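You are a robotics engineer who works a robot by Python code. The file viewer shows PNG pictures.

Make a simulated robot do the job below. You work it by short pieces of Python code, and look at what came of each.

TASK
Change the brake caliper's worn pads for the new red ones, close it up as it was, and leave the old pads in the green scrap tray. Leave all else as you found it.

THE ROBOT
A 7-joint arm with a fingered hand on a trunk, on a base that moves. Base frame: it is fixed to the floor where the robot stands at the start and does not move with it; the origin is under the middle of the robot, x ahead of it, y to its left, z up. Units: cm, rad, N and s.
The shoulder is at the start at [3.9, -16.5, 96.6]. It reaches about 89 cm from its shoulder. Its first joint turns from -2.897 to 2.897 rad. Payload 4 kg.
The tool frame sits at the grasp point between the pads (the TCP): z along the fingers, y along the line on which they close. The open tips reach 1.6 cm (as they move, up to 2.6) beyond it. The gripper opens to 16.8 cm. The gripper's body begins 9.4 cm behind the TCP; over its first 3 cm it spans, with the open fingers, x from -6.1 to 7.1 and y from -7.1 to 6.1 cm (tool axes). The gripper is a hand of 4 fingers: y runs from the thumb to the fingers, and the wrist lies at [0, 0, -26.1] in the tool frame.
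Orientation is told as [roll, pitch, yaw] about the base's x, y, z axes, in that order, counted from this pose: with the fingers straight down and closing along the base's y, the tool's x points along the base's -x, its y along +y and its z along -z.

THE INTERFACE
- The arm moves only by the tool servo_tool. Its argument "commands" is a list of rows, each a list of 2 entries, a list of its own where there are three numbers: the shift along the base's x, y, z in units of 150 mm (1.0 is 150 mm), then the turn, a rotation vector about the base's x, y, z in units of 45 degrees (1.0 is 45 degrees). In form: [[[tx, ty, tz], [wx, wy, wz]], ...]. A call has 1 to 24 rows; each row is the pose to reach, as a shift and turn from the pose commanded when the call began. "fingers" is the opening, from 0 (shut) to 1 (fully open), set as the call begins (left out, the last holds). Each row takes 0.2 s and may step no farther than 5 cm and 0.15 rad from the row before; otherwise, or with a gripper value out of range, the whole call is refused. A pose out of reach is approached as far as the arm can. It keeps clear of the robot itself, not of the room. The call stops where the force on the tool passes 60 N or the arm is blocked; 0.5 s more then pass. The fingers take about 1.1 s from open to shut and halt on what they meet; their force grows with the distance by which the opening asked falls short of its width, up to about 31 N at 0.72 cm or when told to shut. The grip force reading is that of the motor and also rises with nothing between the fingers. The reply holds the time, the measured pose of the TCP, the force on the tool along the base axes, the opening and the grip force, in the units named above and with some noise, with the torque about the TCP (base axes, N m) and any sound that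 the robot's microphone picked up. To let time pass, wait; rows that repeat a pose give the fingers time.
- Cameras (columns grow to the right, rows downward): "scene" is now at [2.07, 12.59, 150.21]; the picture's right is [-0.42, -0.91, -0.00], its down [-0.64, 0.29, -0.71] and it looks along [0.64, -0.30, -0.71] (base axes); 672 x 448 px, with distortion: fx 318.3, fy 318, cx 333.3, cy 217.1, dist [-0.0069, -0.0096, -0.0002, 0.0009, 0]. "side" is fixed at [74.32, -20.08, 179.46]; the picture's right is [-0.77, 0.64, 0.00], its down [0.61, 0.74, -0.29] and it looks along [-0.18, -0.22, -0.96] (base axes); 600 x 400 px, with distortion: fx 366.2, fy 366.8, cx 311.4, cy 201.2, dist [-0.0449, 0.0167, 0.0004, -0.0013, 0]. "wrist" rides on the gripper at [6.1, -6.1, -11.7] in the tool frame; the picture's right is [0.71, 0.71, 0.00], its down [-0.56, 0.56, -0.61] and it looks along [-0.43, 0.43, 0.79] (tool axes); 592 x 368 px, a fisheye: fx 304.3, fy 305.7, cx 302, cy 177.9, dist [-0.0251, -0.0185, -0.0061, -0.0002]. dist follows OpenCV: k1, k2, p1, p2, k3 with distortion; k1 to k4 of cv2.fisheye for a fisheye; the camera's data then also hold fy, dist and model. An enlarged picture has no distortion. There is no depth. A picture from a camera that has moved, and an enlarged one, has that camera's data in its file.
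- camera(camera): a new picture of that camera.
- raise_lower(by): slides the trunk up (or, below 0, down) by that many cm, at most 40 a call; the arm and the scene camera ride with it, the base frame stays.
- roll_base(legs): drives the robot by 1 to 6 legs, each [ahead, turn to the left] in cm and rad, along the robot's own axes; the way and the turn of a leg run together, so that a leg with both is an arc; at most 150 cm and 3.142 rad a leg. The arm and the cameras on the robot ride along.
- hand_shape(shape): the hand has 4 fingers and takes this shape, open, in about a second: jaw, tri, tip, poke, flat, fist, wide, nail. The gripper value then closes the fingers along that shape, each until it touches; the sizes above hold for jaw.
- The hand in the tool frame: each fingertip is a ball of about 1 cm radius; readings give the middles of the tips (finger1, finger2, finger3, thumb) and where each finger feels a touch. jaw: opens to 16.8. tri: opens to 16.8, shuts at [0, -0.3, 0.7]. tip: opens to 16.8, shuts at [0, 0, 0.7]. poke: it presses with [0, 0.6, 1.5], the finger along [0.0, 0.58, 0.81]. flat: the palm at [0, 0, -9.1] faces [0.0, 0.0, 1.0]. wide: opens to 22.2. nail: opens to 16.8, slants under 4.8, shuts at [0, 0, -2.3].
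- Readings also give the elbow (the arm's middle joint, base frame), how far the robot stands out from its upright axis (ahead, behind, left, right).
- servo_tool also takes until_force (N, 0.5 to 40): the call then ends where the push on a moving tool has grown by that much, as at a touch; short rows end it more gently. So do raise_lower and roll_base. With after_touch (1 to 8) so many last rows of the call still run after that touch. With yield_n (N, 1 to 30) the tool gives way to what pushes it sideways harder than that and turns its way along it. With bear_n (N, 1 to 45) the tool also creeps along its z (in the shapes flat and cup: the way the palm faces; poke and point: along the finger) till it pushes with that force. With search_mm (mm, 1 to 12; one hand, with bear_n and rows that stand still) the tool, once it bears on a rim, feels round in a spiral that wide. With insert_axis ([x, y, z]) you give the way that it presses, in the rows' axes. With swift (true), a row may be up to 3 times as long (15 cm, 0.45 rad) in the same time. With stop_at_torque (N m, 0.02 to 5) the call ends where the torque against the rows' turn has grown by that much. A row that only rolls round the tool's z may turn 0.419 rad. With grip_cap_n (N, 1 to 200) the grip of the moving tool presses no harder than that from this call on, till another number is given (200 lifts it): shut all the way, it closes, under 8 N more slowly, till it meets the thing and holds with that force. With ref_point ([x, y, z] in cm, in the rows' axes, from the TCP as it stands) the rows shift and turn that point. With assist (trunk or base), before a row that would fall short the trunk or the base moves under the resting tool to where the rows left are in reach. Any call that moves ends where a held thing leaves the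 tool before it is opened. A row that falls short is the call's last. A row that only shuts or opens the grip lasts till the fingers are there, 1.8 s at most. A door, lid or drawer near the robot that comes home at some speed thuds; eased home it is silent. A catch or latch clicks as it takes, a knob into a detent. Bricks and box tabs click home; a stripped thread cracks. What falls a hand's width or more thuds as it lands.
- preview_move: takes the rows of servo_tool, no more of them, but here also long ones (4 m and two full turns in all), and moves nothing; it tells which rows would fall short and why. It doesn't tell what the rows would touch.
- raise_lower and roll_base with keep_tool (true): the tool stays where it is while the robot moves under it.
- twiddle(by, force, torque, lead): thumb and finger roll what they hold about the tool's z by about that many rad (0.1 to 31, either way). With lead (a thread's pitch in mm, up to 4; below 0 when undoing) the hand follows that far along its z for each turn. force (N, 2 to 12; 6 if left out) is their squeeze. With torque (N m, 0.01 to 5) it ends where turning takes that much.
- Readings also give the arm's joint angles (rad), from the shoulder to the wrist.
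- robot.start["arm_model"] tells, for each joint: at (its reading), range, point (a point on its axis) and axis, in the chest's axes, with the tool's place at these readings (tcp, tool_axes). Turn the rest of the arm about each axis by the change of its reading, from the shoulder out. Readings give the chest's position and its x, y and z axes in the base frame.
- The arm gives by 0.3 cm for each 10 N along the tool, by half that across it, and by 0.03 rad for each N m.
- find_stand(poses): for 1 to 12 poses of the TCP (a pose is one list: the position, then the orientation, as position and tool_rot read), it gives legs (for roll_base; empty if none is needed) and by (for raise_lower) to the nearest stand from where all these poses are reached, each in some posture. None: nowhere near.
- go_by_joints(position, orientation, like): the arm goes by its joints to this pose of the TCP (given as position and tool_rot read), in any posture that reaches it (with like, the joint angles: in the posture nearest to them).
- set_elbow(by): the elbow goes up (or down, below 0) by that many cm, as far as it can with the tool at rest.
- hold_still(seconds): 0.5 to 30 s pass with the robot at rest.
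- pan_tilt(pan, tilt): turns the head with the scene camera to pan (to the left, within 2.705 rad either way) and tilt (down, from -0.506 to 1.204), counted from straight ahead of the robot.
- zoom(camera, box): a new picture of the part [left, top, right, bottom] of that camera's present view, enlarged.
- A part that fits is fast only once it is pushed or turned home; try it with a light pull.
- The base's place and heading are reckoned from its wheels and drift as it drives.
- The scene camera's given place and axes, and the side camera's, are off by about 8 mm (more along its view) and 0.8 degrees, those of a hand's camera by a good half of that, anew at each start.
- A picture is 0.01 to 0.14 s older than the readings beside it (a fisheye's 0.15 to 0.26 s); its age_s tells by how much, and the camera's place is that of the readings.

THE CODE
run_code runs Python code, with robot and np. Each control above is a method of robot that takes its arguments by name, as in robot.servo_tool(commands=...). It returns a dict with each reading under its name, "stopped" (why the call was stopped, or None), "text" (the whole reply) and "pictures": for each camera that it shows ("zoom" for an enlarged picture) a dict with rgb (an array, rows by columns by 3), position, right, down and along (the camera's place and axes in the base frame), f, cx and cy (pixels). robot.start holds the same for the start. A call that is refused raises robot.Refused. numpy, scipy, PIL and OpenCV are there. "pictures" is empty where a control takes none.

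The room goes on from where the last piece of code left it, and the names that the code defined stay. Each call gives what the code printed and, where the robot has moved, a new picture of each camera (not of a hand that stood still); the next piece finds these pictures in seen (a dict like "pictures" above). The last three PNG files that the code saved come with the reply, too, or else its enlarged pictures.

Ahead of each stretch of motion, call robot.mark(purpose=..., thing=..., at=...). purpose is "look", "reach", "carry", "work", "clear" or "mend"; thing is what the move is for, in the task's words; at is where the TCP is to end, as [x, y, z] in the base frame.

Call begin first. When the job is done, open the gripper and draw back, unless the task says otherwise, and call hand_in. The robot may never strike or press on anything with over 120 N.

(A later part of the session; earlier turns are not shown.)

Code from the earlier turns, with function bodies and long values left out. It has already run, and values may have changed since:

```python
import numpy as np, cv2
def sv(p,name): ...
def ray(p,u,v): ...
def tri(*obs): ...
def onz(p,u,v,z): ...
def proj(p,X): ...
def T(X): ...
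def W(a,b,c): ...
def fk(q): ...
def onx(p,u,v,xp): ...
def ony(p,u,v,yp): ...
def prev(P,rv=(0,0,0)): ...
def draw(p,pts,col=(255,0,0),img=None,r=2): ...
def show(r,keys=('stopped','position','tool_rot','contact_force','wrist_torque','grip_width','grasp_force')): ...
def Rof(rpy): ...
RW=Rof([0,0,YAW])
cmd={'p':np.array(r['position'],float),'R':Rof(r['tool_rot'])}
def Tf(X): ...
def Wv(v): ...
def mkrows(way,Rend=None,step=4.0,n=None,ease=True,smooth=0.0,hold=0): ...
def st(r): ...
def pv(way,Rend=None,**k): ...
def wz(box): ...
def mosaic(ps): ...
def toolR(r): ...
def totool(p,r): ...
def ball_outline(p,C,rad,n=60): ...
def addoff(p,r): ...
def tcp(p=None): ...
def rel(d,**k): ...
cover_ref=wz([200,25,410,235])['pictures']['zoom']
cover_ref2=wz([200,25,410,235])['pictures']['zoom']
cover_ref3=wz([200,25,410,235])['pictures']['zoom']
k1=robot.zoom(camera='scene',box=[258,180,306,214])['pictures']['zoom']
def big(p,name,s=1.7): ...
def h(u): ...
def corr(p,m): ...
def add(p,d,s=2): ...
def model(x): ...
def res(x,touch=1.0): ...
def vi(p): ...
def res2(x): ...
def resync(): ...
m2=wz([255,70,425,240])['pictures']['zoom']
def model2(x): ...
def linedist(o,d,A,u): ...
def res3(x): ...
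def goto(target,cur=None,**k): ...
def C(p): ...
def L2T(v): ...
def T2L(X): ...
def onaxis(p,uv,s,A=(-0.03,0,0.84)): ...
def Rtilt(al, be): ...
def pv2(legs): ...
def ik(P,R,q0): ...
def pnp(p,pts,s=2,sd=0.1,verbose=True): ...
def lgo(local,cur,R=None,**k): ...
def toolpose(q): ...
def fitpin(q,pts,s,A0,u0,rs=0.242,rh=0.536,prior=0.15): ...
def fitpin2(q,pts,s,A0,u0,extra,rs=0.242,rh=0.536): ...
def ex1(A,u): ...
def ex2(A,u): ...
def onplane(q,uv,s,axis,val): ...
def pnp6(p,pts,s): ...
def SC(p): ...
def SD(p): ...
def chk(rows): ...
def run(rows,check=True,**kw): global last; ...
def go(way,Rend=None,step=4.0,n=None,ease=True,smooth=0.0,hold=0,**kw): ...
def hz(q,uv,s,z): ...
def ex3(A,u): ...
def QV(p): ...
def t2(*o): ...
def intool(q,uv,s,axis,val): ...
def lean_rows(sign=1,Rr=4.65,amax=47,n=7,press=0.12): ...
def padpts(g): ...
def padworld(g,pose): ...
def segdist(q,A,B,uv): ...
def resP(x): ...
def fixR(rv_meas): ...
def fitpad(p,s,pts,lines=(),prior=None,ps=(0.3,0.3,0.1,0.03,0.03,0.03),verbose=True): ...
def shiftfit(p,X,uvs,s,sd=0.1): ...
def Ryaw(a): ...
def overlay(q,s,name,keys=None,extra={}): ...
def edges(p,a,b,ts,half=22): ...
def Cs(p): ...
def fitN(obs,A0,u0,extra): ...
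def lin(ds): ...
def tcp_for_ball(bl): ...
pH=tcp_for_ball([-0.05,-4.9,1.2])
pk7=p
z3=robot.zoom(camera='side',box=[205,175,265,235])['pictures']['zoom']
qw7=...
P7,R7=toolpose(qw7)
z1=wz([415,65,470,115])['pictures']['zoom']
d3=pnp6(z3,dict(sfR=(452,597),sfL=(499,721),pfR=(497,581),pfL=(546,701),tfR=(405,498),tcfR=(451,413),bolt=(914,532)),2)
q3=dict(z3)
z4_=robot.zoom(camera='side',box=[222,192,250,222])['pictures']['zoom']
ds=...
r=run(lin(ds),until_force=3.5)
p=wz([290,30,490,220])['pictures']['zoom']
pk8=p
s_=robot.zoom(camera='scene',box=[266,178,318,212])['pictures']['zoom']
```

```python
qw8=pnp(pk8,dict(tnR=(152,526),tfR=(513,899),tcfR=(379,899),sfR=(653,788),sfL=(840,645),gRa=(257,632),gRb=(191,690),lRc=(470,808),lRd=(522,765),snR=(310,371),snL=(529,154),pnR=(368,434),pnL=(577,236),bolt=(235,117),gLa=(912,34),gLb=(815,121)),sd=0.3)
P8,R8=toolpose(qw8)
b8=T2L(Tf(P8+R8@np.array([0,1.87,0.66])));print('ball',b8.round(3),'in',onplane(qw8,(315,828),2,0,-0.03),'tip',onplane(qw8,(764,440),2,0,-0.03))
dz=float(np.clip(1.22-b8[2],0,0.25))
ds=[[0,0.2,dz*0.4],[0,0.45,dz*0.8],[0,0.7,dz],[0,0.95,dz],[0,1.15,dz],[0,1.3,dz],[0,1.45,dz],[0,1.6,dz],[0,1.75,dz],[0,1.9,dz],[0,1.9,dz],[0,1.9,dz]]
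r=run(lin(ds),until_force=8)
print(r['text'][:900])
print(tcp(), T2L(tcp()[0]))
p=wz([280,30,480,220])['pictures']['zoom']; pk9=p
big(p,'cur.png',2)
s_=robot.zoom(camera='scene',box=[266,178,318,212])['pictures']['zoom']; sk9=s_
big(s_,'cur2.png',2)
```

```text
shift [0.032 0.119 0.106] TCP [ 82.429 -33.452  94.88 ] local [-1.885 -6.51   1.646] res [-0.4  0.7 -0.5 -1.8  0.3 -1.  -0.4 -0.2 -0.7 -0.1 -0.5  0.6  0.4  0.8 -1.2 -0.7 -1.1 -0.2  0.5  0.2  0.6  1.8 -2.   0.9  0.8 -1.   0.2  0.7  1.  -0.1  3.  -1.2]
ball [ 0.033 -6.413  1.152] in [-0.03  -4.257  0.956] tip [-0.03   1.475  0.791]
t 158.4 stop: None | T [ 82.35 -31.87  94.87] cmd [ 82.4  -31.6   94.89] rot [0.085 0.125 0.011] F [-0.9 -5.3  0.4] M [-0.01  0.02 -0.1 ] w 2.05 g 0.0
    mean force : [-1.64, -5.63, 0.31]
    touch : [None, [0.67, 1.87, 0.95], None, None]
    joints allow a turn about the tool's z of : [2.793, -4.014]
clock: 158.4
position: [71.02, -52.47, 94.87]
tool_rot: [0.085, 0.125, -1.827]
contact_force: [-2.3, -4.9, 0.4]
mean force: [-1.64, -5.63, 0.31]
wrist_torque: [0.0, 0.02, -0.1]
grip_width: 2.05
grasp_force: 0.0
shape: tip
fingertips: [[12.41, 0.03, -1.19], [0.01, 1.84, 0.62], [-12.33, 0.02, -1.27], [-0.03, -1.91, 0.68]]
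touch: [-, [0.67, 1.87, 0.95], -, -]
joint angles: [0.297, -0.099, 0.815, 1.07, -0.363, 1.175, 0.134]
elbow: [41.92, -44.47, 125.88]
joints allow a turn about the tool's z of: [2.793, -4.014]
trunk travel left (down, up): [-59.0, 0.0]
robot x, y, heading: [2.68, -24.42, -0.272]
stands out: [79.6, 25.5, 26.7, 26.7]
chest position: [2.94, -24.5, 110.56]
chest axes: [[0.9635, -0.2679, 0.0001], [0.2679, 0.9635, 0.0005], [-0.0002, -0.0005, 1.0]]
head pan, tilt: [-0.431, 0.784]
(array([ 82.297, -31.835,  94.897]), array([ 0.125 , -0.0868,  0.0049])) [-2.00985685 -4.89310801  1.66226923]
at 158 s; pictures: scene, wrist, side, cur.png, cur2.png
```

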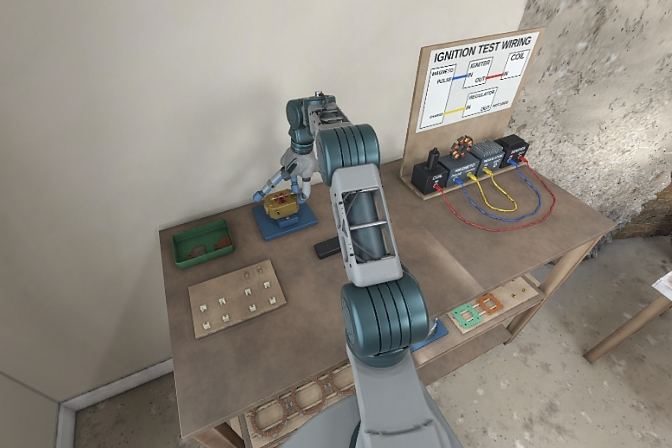

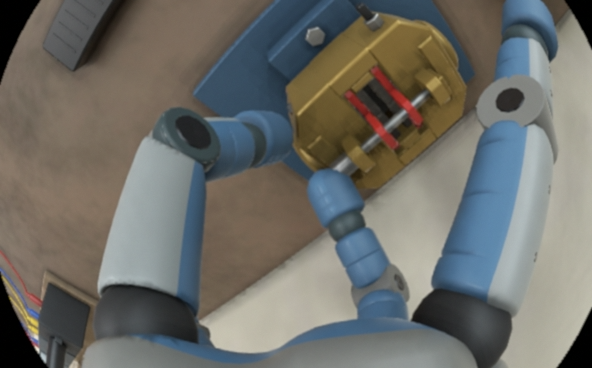

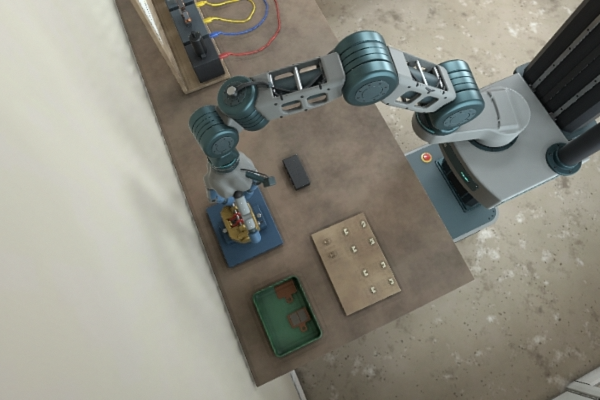

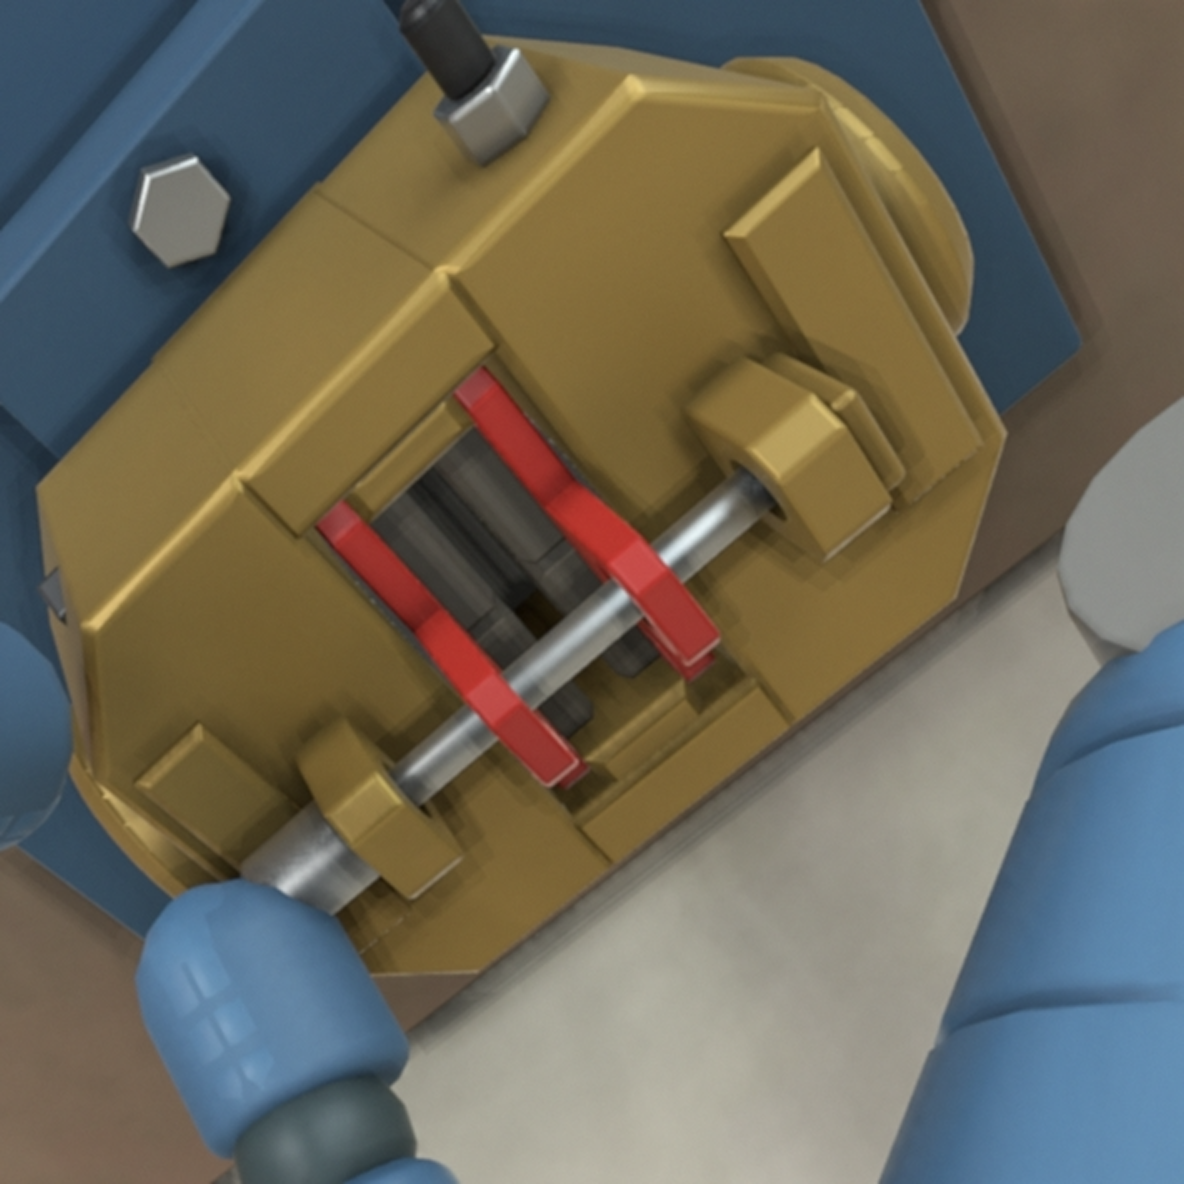

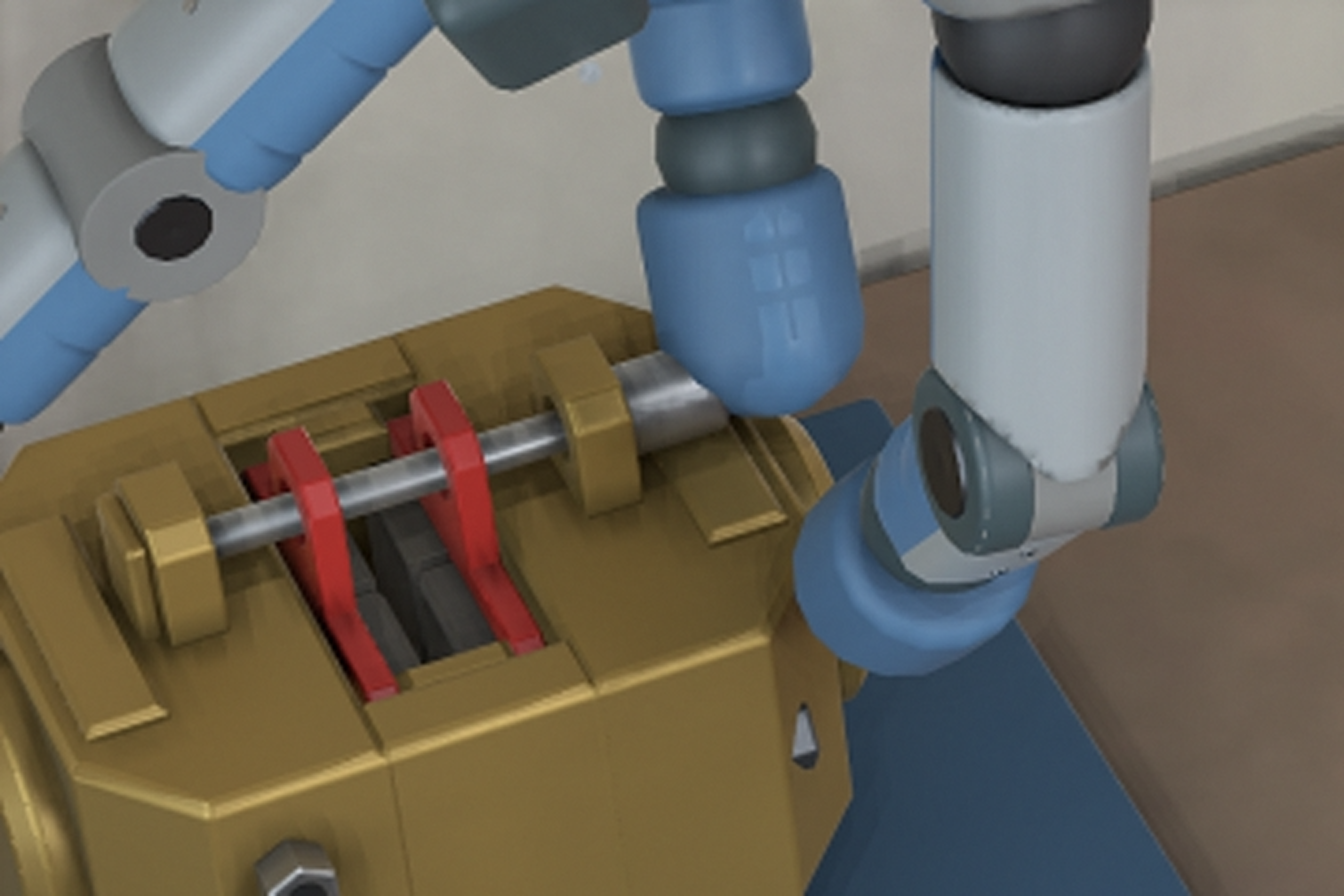

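```python
z4_=robot.zoom(camera='side',box=[220,192,254,228])['pictures']['zoom']; big(z4_,'cur.png',2)
z5_=wz([320,135,380,190])['pictures']['zoom']; big(z5_,'cur2.png',1.5)
names=[k for k,v in globals().items() if isinstance(v,dict) and 'rgb' in v]
print([(k,Tf(globals()[k]['position']).round(0).tolist(),int(globals()[k]['f'])) for k in names])
```

```text
[('z1', [75.0, -30.0, 107.0], 2208), ('z2', [75.0, -33.0, 106.0], 2208), ('z3', [77.0, 0.0, 179.0], 2413), ('z4', [-1.0, 13.0, 150.0], 3557), ('z5', [77.0, 0.0, 179.0], 2630), ('z6', [77.0, 0.0, 179.0], 1252), ('z7', [-1.0, 13.0, 150.0], 2588), ('z8', [77.0, 0.0, 179.0], 1431), ('z9', [-1.0, 13.0, 150.0], 3752), ('a', [11.0, -10.0, 156.0], 2848), ('b', [77.0, 0.0, 179.0], 1431), ('c', [76.0, -34.0, 106.0], 756), ('p', [75.0, -27.0, 107.0], 706), ('e1', [11.0, -10.0, 156.0], 2967), ('e2', [11.0, -10.0, 156.0], 2532), ('e3', [24.0, -71.0, 128.0], 1729), ('e4', [24.0, -71.0, 128.0], 1955), ('e5', [77.0, 0.0, 179.0], 2891), ('e6', [24.0, -71.0, 128.0], 975), ('g1', [71.0, -22.0, 114.0], 894), ('g2', [79.0, -21.0, 107.0], 819), ('g2b', [79.0, -21.0, 107.0], 737), ('s_', [11.0, -10.0, 156.0], 4102), ('cover_ref', [78.0, -21.0, 107.0], 737), ('cover_ref2', [78.0, -21.0, 110.0], 737), ('h1', [11.0, -10.0, 156.0], 2371), ('h2', [77.0, 0.0, 179.0], 2222), ('cover_ref3', [60.0, -29.0, 99.0], 737), ('k1', [11.0, -10.0, 156.0], 4193), ('k2', [77.0, 0.0, 179.0], 3015), ('k3', [60.0, -29.0, 99.0], 334), ('s2', [11.0, -10.0, 156.0], 4696), ('m1', [68.0, -26.0, 111.0], 987), ('m2', [78.0, -24.0, 109.0], 959), ('m3', [78.0, -24.0, 109.0], 794), ('s3', [77.0, 0.0, 179.0], 5172), ('m4', [78.0, -25.0, 107.0], 975), ('m5', [78.0, -25.0, 107.0], 975), ('n1', [11.0, -10.0, 156.0], 4696), ('n2', [77.0, 0.0, 179.0], 4819), ('m6', [78.0, -27.0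, 107.0], 966), ('m6b', [78.0, -27.0, 107.0], 724), ('m7', [77.0, -27.0, 107.0], 966), ('m8', [77.0, -28.0, 107.0], 966), ('q7', [76.0, -28.0, 106.0], 966), ('q8', [76.0, -28.0, 107.0], 966), ('q6', [78.0, -27.0, 107.0], 966), ('q5', [78.0, -25.0, 107.0], 975), ('q4', [12.0, -11.0, 157.0], 4696), ('q', [60.0, -12.0, 100.0], 2201), ('m9', [77.0, -26.0, 107.0], 966), ('m10', [77.0, -27.0, 107.0], 841), ('q10', [76.0, -27.0, 107.0], 841), ('m11', [77.0, -29.0, 106.0], 781), ('q11', [76.0, -28.0, 106.0], 781), ('m12', [76.0, -29.0, 106.0], 781), ('q12', [76.0, -29.0, 106.0], 781), ('m13', [76.0, -34.0, 106.0], 671), ('q13', [76.0, -34.0, 105.0], 671), ('wfull', [76.0, -34.0, 105.0], 304), ('w1', [60.0, -11.0, 102.0], 735), ('qw', [75.0, -33.0, 106.0], 671), ('w2', [60.0, -11.0, 102.0], 914), ('w3', [60.0, -11.0, 100.0], 1139), ('qw3', [60.0, -11.0, 100.0], 1139), ('w4', [60.0, -11.0, 100.0], 1139), ('w5', [60.0, -11.0, 100.0], 794), ('qm1', [68.0, -26.0, 111.0], 987), ('qm3', [78.0, -25.0, 109.0], 794), ('p1', [78.0, -20.0, 109.0], 886), ('qp1', [78.0, -20.0, 109.0], 886), ('p2', [78.0, -20.0, 107.0], 1207), ('p3', [78.0, -20.0, 107.0], 886), ('qp3', [78.0, -20.0, 107.0], 886), ('p4', [78.0, -20.0, 111.0], 886), ('qp4', [78.0, -20.0, 111.0], 886), ('k4', [77.0, 0.0, 179.0], 3622), ('k5', [11.0, -10.0, 156.0], 4696), ('r1', [52.0, -3.0, 105.0], 912), ('r2', [53.0, -4.0, 103.0], 1117), ('r3', [53.0, -3.0, 103.0], 1117), ('s1', [78.0, -20.0, 111.0], 886), ('a1', [11.0, -10.0, 156.0], 3557), ('qs1', [78.0, -20.0, 111.0], 886), ('qa1', [12.0, -11.0, 157.0], 3557), ('s2p', [78.0, -20.0, 107.0], 886), ('qs2', [78.0, -20.0, 106.0], 886), ('t1p', [78.0, -22.0, 107.0], 886), ('qt1', [78.0, -22.0, 107.0], 886), ('t2p', [78.0, -22.0, 111.0], 886), ('qt2', [78.0, -22.0, 111.0], 886), ('u3',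 [53.0, -7.0, 103.0], 1117), ('u4', [53.0, -7.0, 103.0], 1117), ('v1', [78.0, -22.0, 111.0], 886), ('qv1', [78.0, -22.0, 111.0], 886), ('v2', [78.0, -22.0, 107.0], 886), ('x1', [60.0, -12.0, 102.0], 1066), ('k6', [77.0, 0.0, 179.0], 3622), ('qw4', [75.0, -34.0, 106.0], 671), ('qx1', [60.0, -12.0, 102.0], 1066), ('pk1', [60.0, -12.0, 101.0], 2201), ('pz', [60.0, -12.0, 101.0], 671), ('pk2', [60.0, -12.0, 103.0], 671), ('pk3', [75.0, -33.0, 106.0], 671), ('sk3', [11.0, -10.0, 156.0], 2540), ('q1', [75.0, -33.0, 106.0], 2147), ('q2', [75.0, -33.0, 106.0], 2208), ('q3', [77.0, -0.0, 179.0], 2413), ('pk4', [75.0, -34.0, 106.0], 671), ('sk4', [11.0, -10.0, 156.0], 4696), ('pk5', [75.0, -33.0, 106.0], 671), ('sk5', [11.0, -10.0, 156.0], 4643), ('qw5', [75.0, -32.0, 106.0], 671), ('pk6', [75.0, -30.0, 106.0], 671), ('sk6', [11.0, -10.0, 156.0], 4102), ('qw6', [75.0, -30.0, 106.0], 671), ('pk7', [75.0, -30.0, 107.0], 671), ('sk7', [11.0, -10.0, 156.0], 4102), ('qw7', [75.0, -30.0, 106.0], 671), ('z4_', [77.0, 0.0, 179.0], 4017), ('pk8', [75.0, -29.0, 107.0], 686), ('sk8', [11.0, -10.0, 156.0], 4102), ('qw8', [75.0, -29.0, 106.0], 686), ('pk9', [75.0, -27.0, 107.0], 706), ('sk9', [11.0, -10.0, 156.0], 4102), ('z5_', [75.0, -27.0, 107.0], 2208)]
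at 158 s; pictures: cur.png, cur2.png
```

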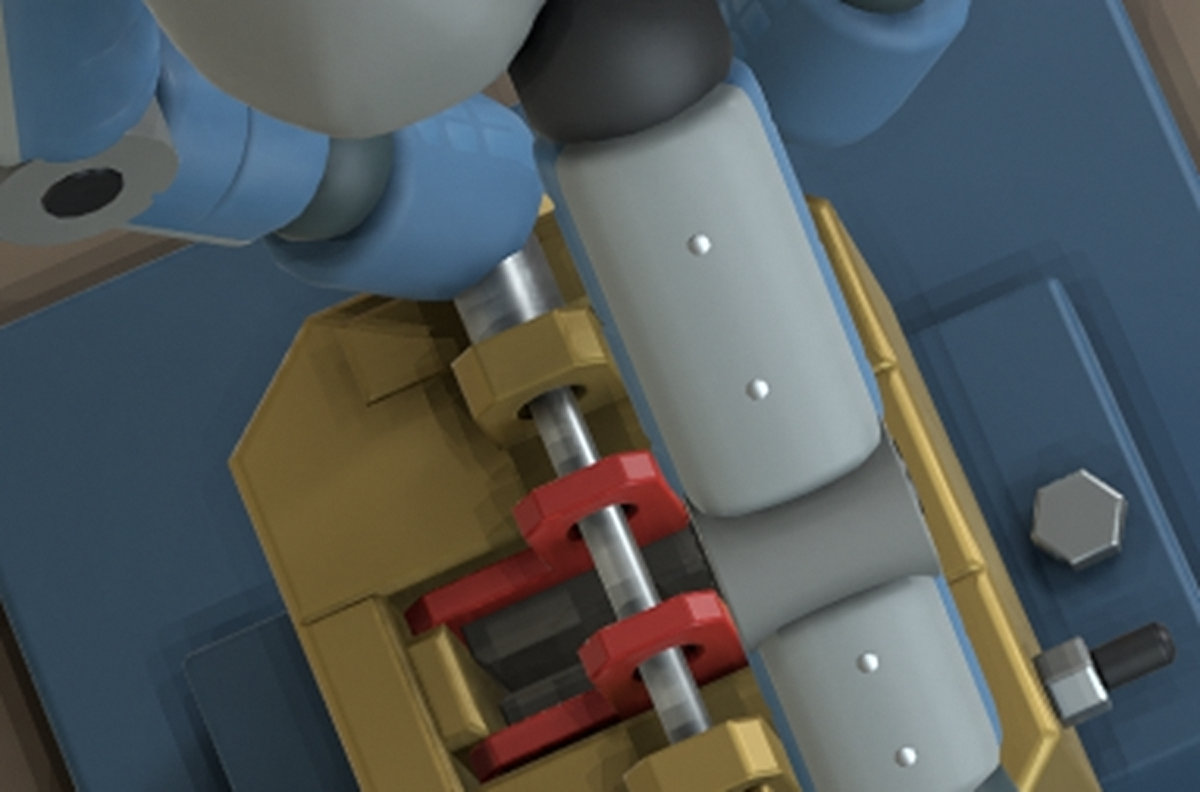

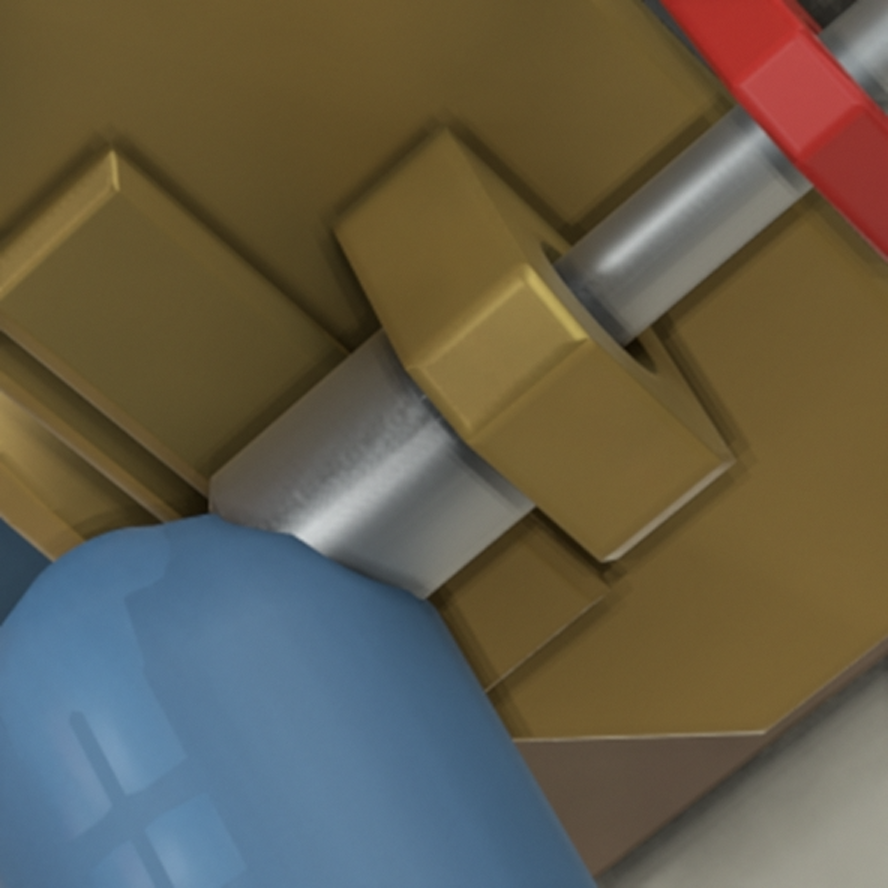

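```python
qw9=pnp(pk9,dict(tnR=(92,629),tfR=(478,972),sfR=(612,862),sfL=(793,722),gRa=(198,725),gRb=(136,781),lRc=(413,898),lRd=(463,857),snR=(241,477),snL=(444,273),bolt=(182,210),gLa=(818,149),gLb=(726,235),tnL=(632,86)),sd=0.3)
sh=qw9['position']-C(pk9)['position']; q5=Cs(z5_)
print('lug corner',onplane(q5,(607,562),1.5,2,1.6),onplane(q5,(472,443),1.5,2,1.6))
print('head end corner',onplane(q5,(211,488),1.5,2,0.88-0.3), onplane(q5,(211,488),1.5,0,-0.03-0.44))
big(k1,'cur.png',2); big(m2,'cur2.png',2)
```

```text
shift [ 0.081 -0.028  0.073] TCP [ 82.378 -31.863  94.97 ] local [-1.929 -4.922  1.735] res [-1.1 -0.1 -0.  -2.3  0.3 -0.  -0.9  0.   0.7  1.2  1.4  1.4 -0.8 -1.  -1.  -0.8 -0.6  0.9  0.3  0.5 -0.7  0.2 -0.1  0.9  2.4 -1.5  0.9 -0.6]
lug corner [ 0.58  -2.906  1.6  ] [-0.44  -2.903  1.6  ]
head end corner [-0.462 -4.125  0.58 ] [-0.47  -4.122  0.591]
at 158 s; pictures: cur.png, cur2.png
```

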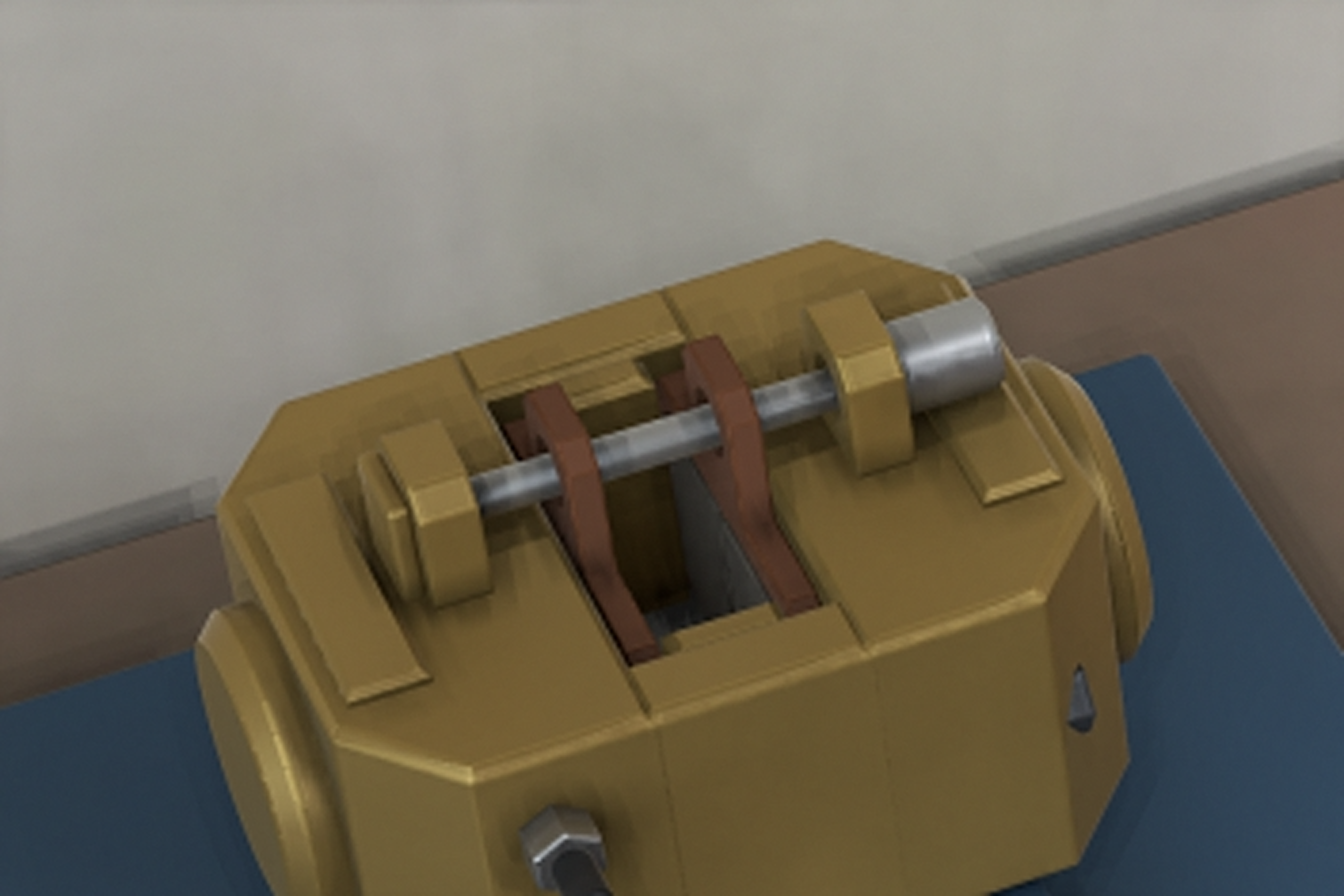

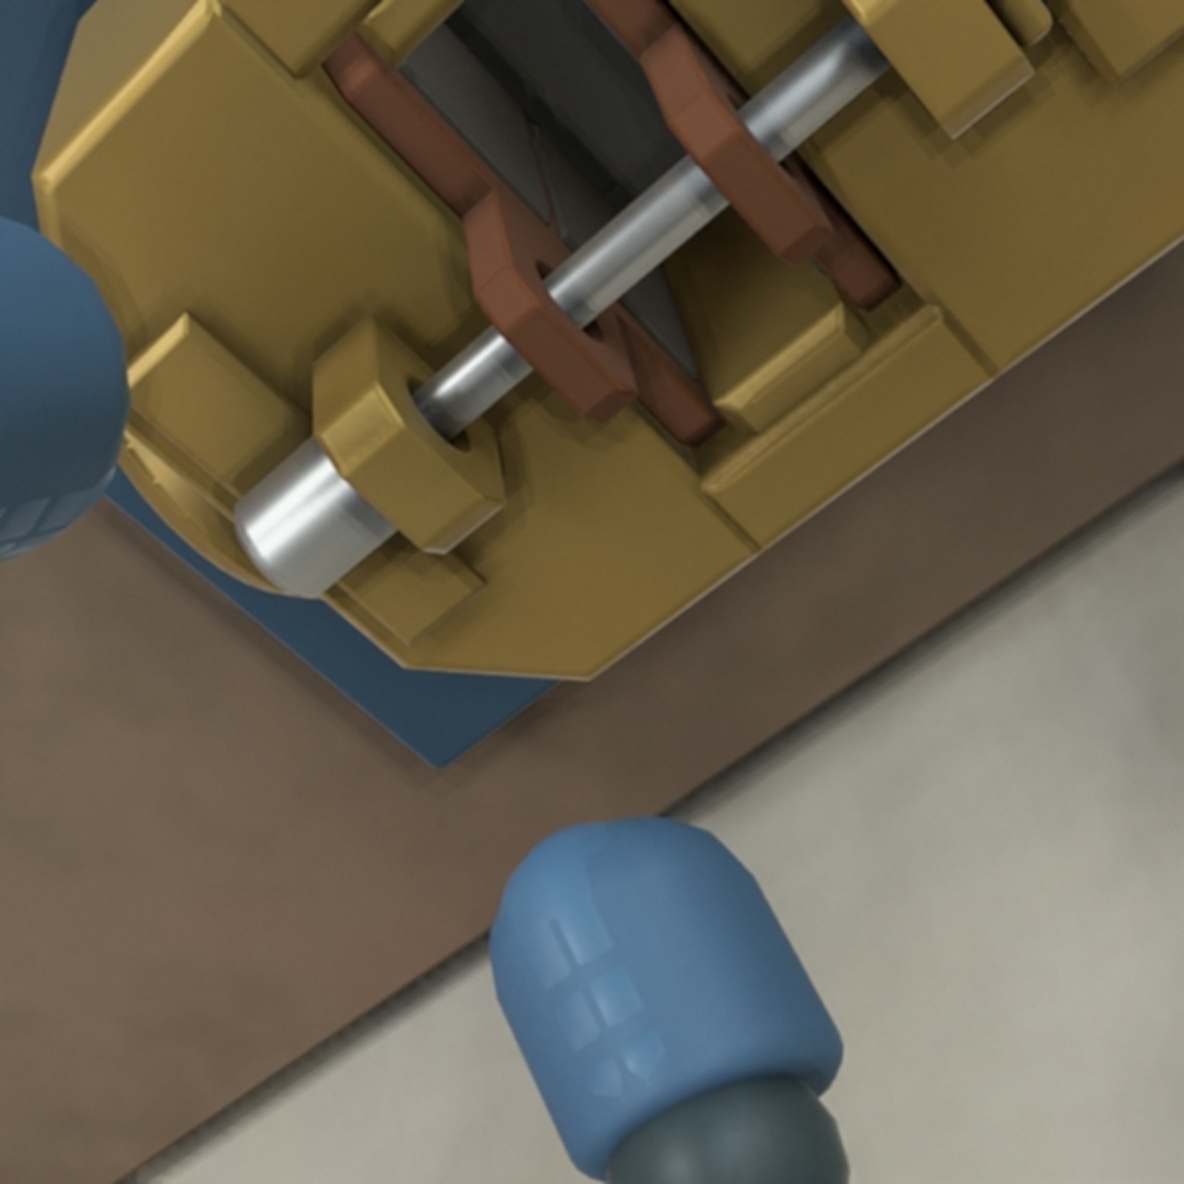

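```python
c0=Tf(cmd['p'])
hov=np.array([66.03,-34.89,92.0])
robot.mark(purpose='clear',thing='pin',at=list(Wv(c0+[-1,-1.5,3])))
rows=mkrows([c0+[0,-1.2,0.3],c0+[-1.5,-1.8,3.0],[72,-34.6,96.5],hov],RW,step=3.5,smooth=1.2,hold=1)
print(len(rows),[np.round(Tf(np.array(x[0])*15),1).tolist() for x in rows])
print(robot.preview_move(commands=rows)['text'])
```

```text
9 [[-0.3, -1.3, 0.8], [-1.5, -1.8, 2.8], [-4.3, -2.2, 2.6], [-7.5, -2.6, 2.1], [-10.6, -3.0, 1.4], [-13.0, -3.1, -0.3], [-15.0, -3.2, -1.8], [-16.4, -3.3, -2.9], [-16.4, -3.3, -2.9]]
every row is in reach
fingertips at the last pose, as now bent (base frame): [[57.7, -39.0, 93.2], [56.3, -51.5, 91.4], [51.3, -62.9, 93.2], [52.6, -50.5, 91.4]]
at 158 s; pictures: scene, wrist, side
```

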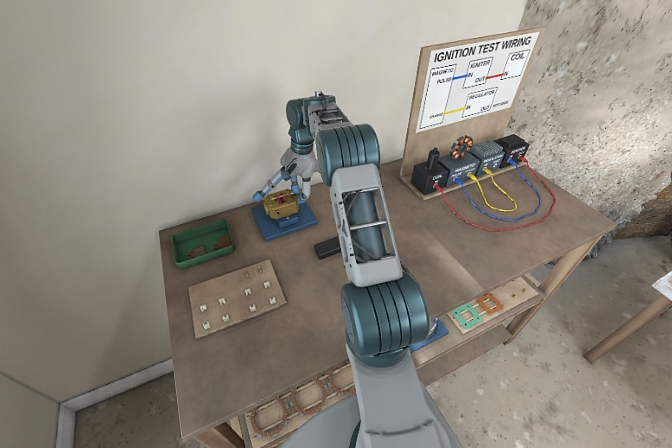

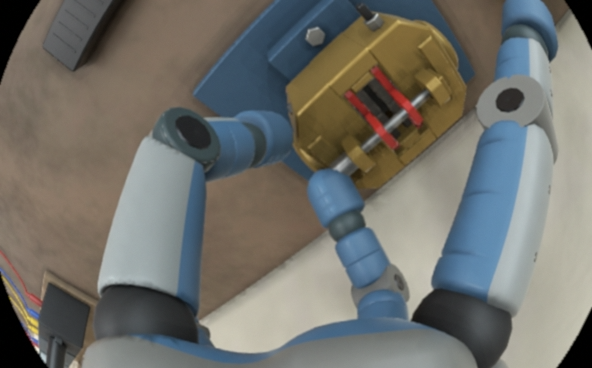

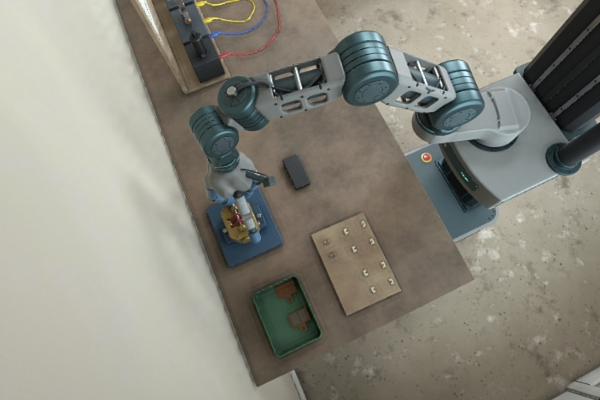

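```python
robot.mark(purpose='reach',thing='cover',at=list(Wv([66.03,-34.89,87.2])))
rows=mkrows([c0+[0,-1.2,0.3],c0+[-1.5,-1.8,3.0],[72,-34.6,96.5],hov],RW,n=10,smooth=1.2,hold=0)
r=run(rows)
r=robot.hand_shape(shape='jaw'); st(r)
print(r['fingertips'],tcp())
p=wz([200,25,410,235])['pictures']['zoom']; pc1=p
big(p,'cur.png',1.5)
s_=robot.zoom(camera='scene',box=[256,182,308,217])['pictures']['zoom']; sk10=s_
big(s_,'cur2.png',2)
z4_=robot.zoom(camera='side',box=[216,198,262,238])['pictures']['zoom']; k7=z4_; big(z4_,'cur3.png',2)
```

```text
t 160.8 stop: None | T [ 66.04 -34.71  91.79] cmd [ 66.03 -34.89  92.  ] rot [ 0.002 -0.003  0.007] F [-0.5 -0.   0. ] M [ 0.02  0.01 -0.01] w 2.1 g 0.0
    joints allow a turn about the tool's z of : [3.316, -2.967]
t 161.7 stop: None | T [ 66.04 -34.74  91.82] cmd [ 66.03 -34.89  92.  ] rot [ 0.    -0.001  0.007] F [ 0.3 -0.   0.4] M [-0.04 -0.01 -0.01] w 16.73 g 0.1
[[9.42, -0.01, 0.54], [-0.04, 9.12, 0.68], [-9.47, -0.02, 0.62], [0.06, -9.2, 0.71]] (array([ 65.973, -34.779,  91.975]), array([-0.002 , -0.0003,  0.0076]))
at 162 s; pictures: scene, wrist, side, cur.png, cur2.png, cur3.png
```

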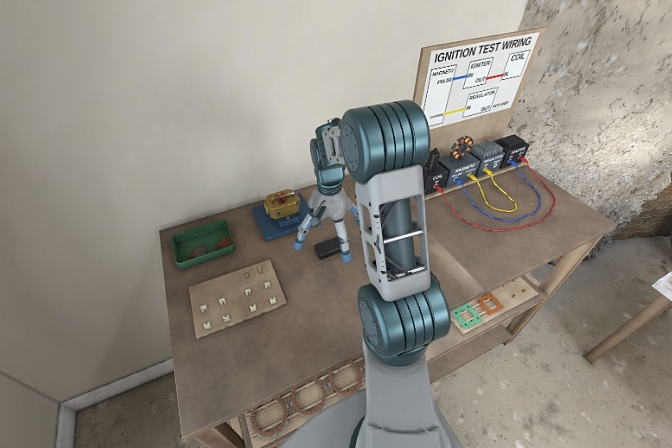

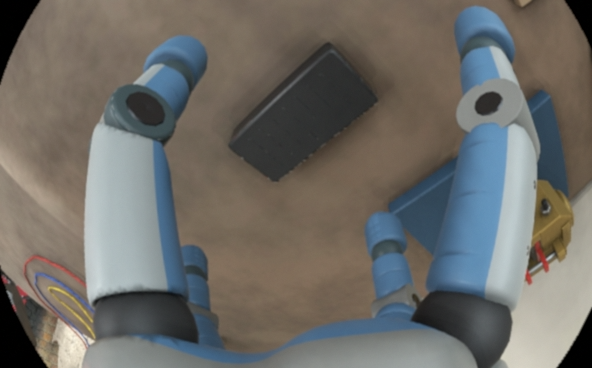

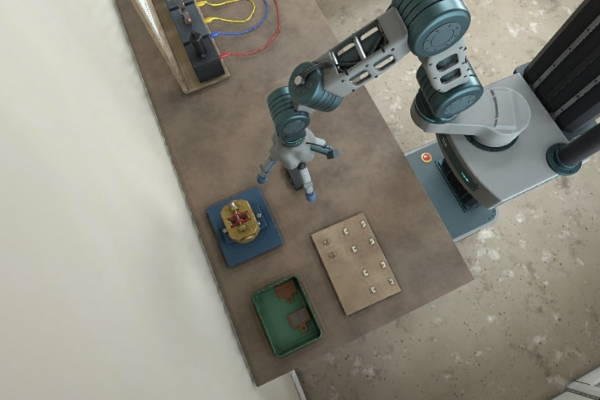

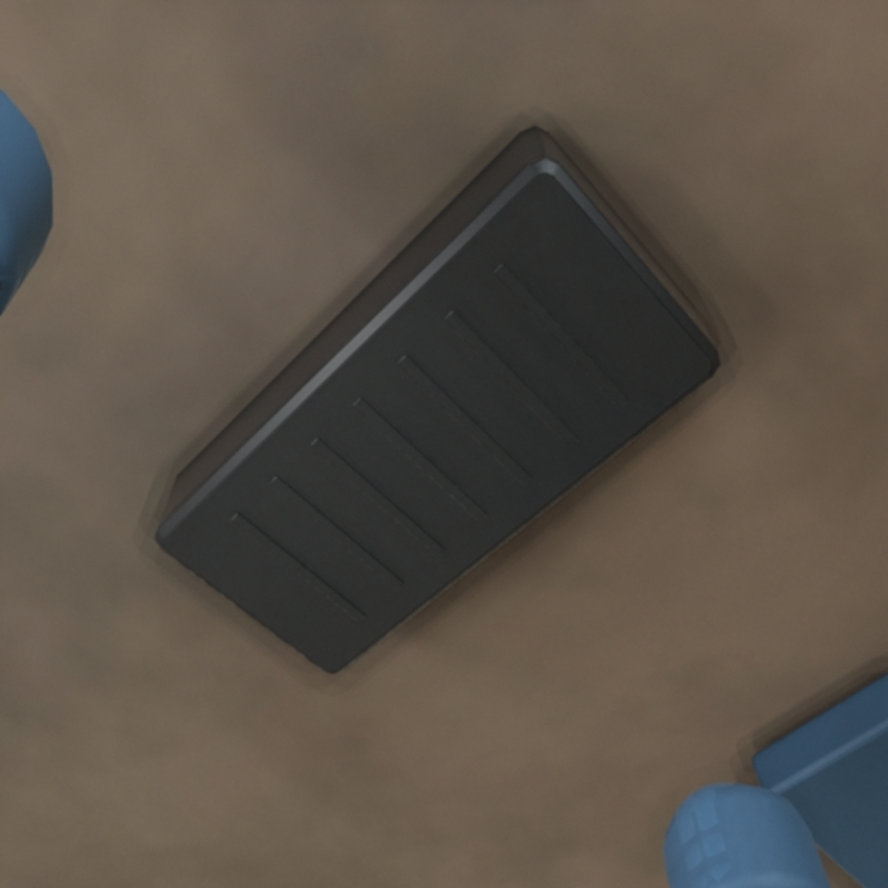

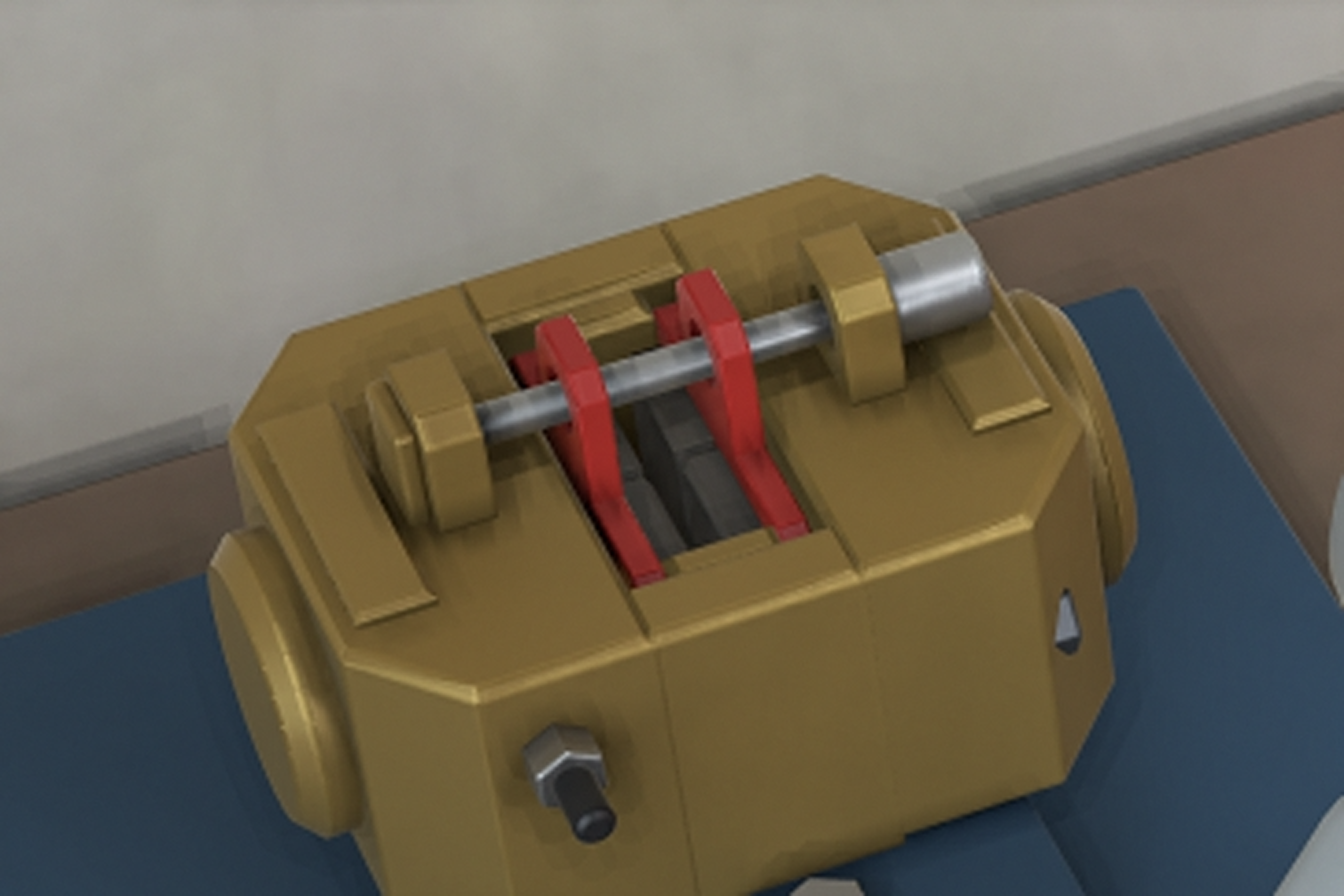

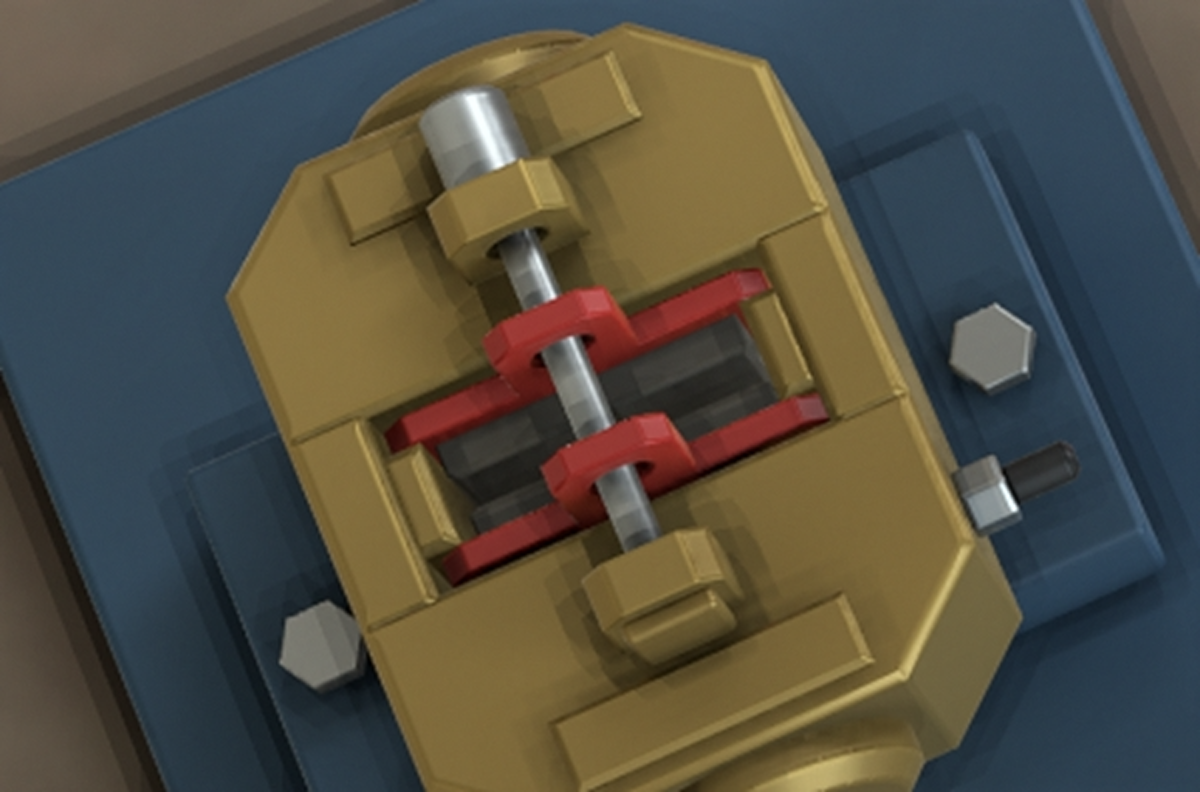

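```python
q=C(pc1)
def onz(q,uv,s,z):
    o,d=ray(q,(uv[0]+.5)/s-.5,(uv[1]+.5)/s-.5);o=Tf(o);d=Tf(d);return o+d*(z-o[2])/d[2]
cs=np.array([onz(q,uv,1.5,87.2) for uv in [(546,158),(720,366),(333,675),(155,540)]])
print(cs.round(2),cs.mean(0).round(3),tcp(pc1))
rb=np.array([onz(q,uv,1.5,87.38) for uv in [(498,267),(449,314),(402,358),(357,401),(314,441),(274,479),(234,517)]]);print(rb.round(2))
big(cover_ref,'cur.png',1.5);big(cover_ref2,'cur2.png',1.5);big(cover_ref3,'cur3.png',1.5)
for p_ in (cover_ref,cover_ref2,cover_ref3): print(tcp(p_))
```

```text
[[ 63.68 -30.36  87.2 ]
 [ 67.86 -30.39  87.2 ]
 [ 67.88 -39.19  87.2 ]
 [ 63.71 -39.16  87.2 ]] [ 65.783 -34.776  87.2  ] (array([ 65.973, -34.779,  91.975]), array([-0.002 , -0.0003,  0.0076]))
[[ 64.28 -31.8   87.38]
 [ 64.29 -32.78  87.38]
 [ 64.29 -33.76  87.38]
 [ 64.3  -34.75  87.38]
 [ 64.3  -35.74  87.38]
 [ 64.3  -36.72  87.38]
 [ 64.31 -37.74  87.38]]
(array([ 84.36 , -26.975,  95.197]), array([-0.0008,  0.0014,  0.0025]))
(array([ 84.314, -26.958,  98.674]), array([0.0013, 0.0013, 0.0014]))
(array([ 66.032, -34.886,  87.279]), array([-0.0012,  0.0012,  0.0002]))
at 162 s; pictures: cur.png, cur2.png, cur3.png
```

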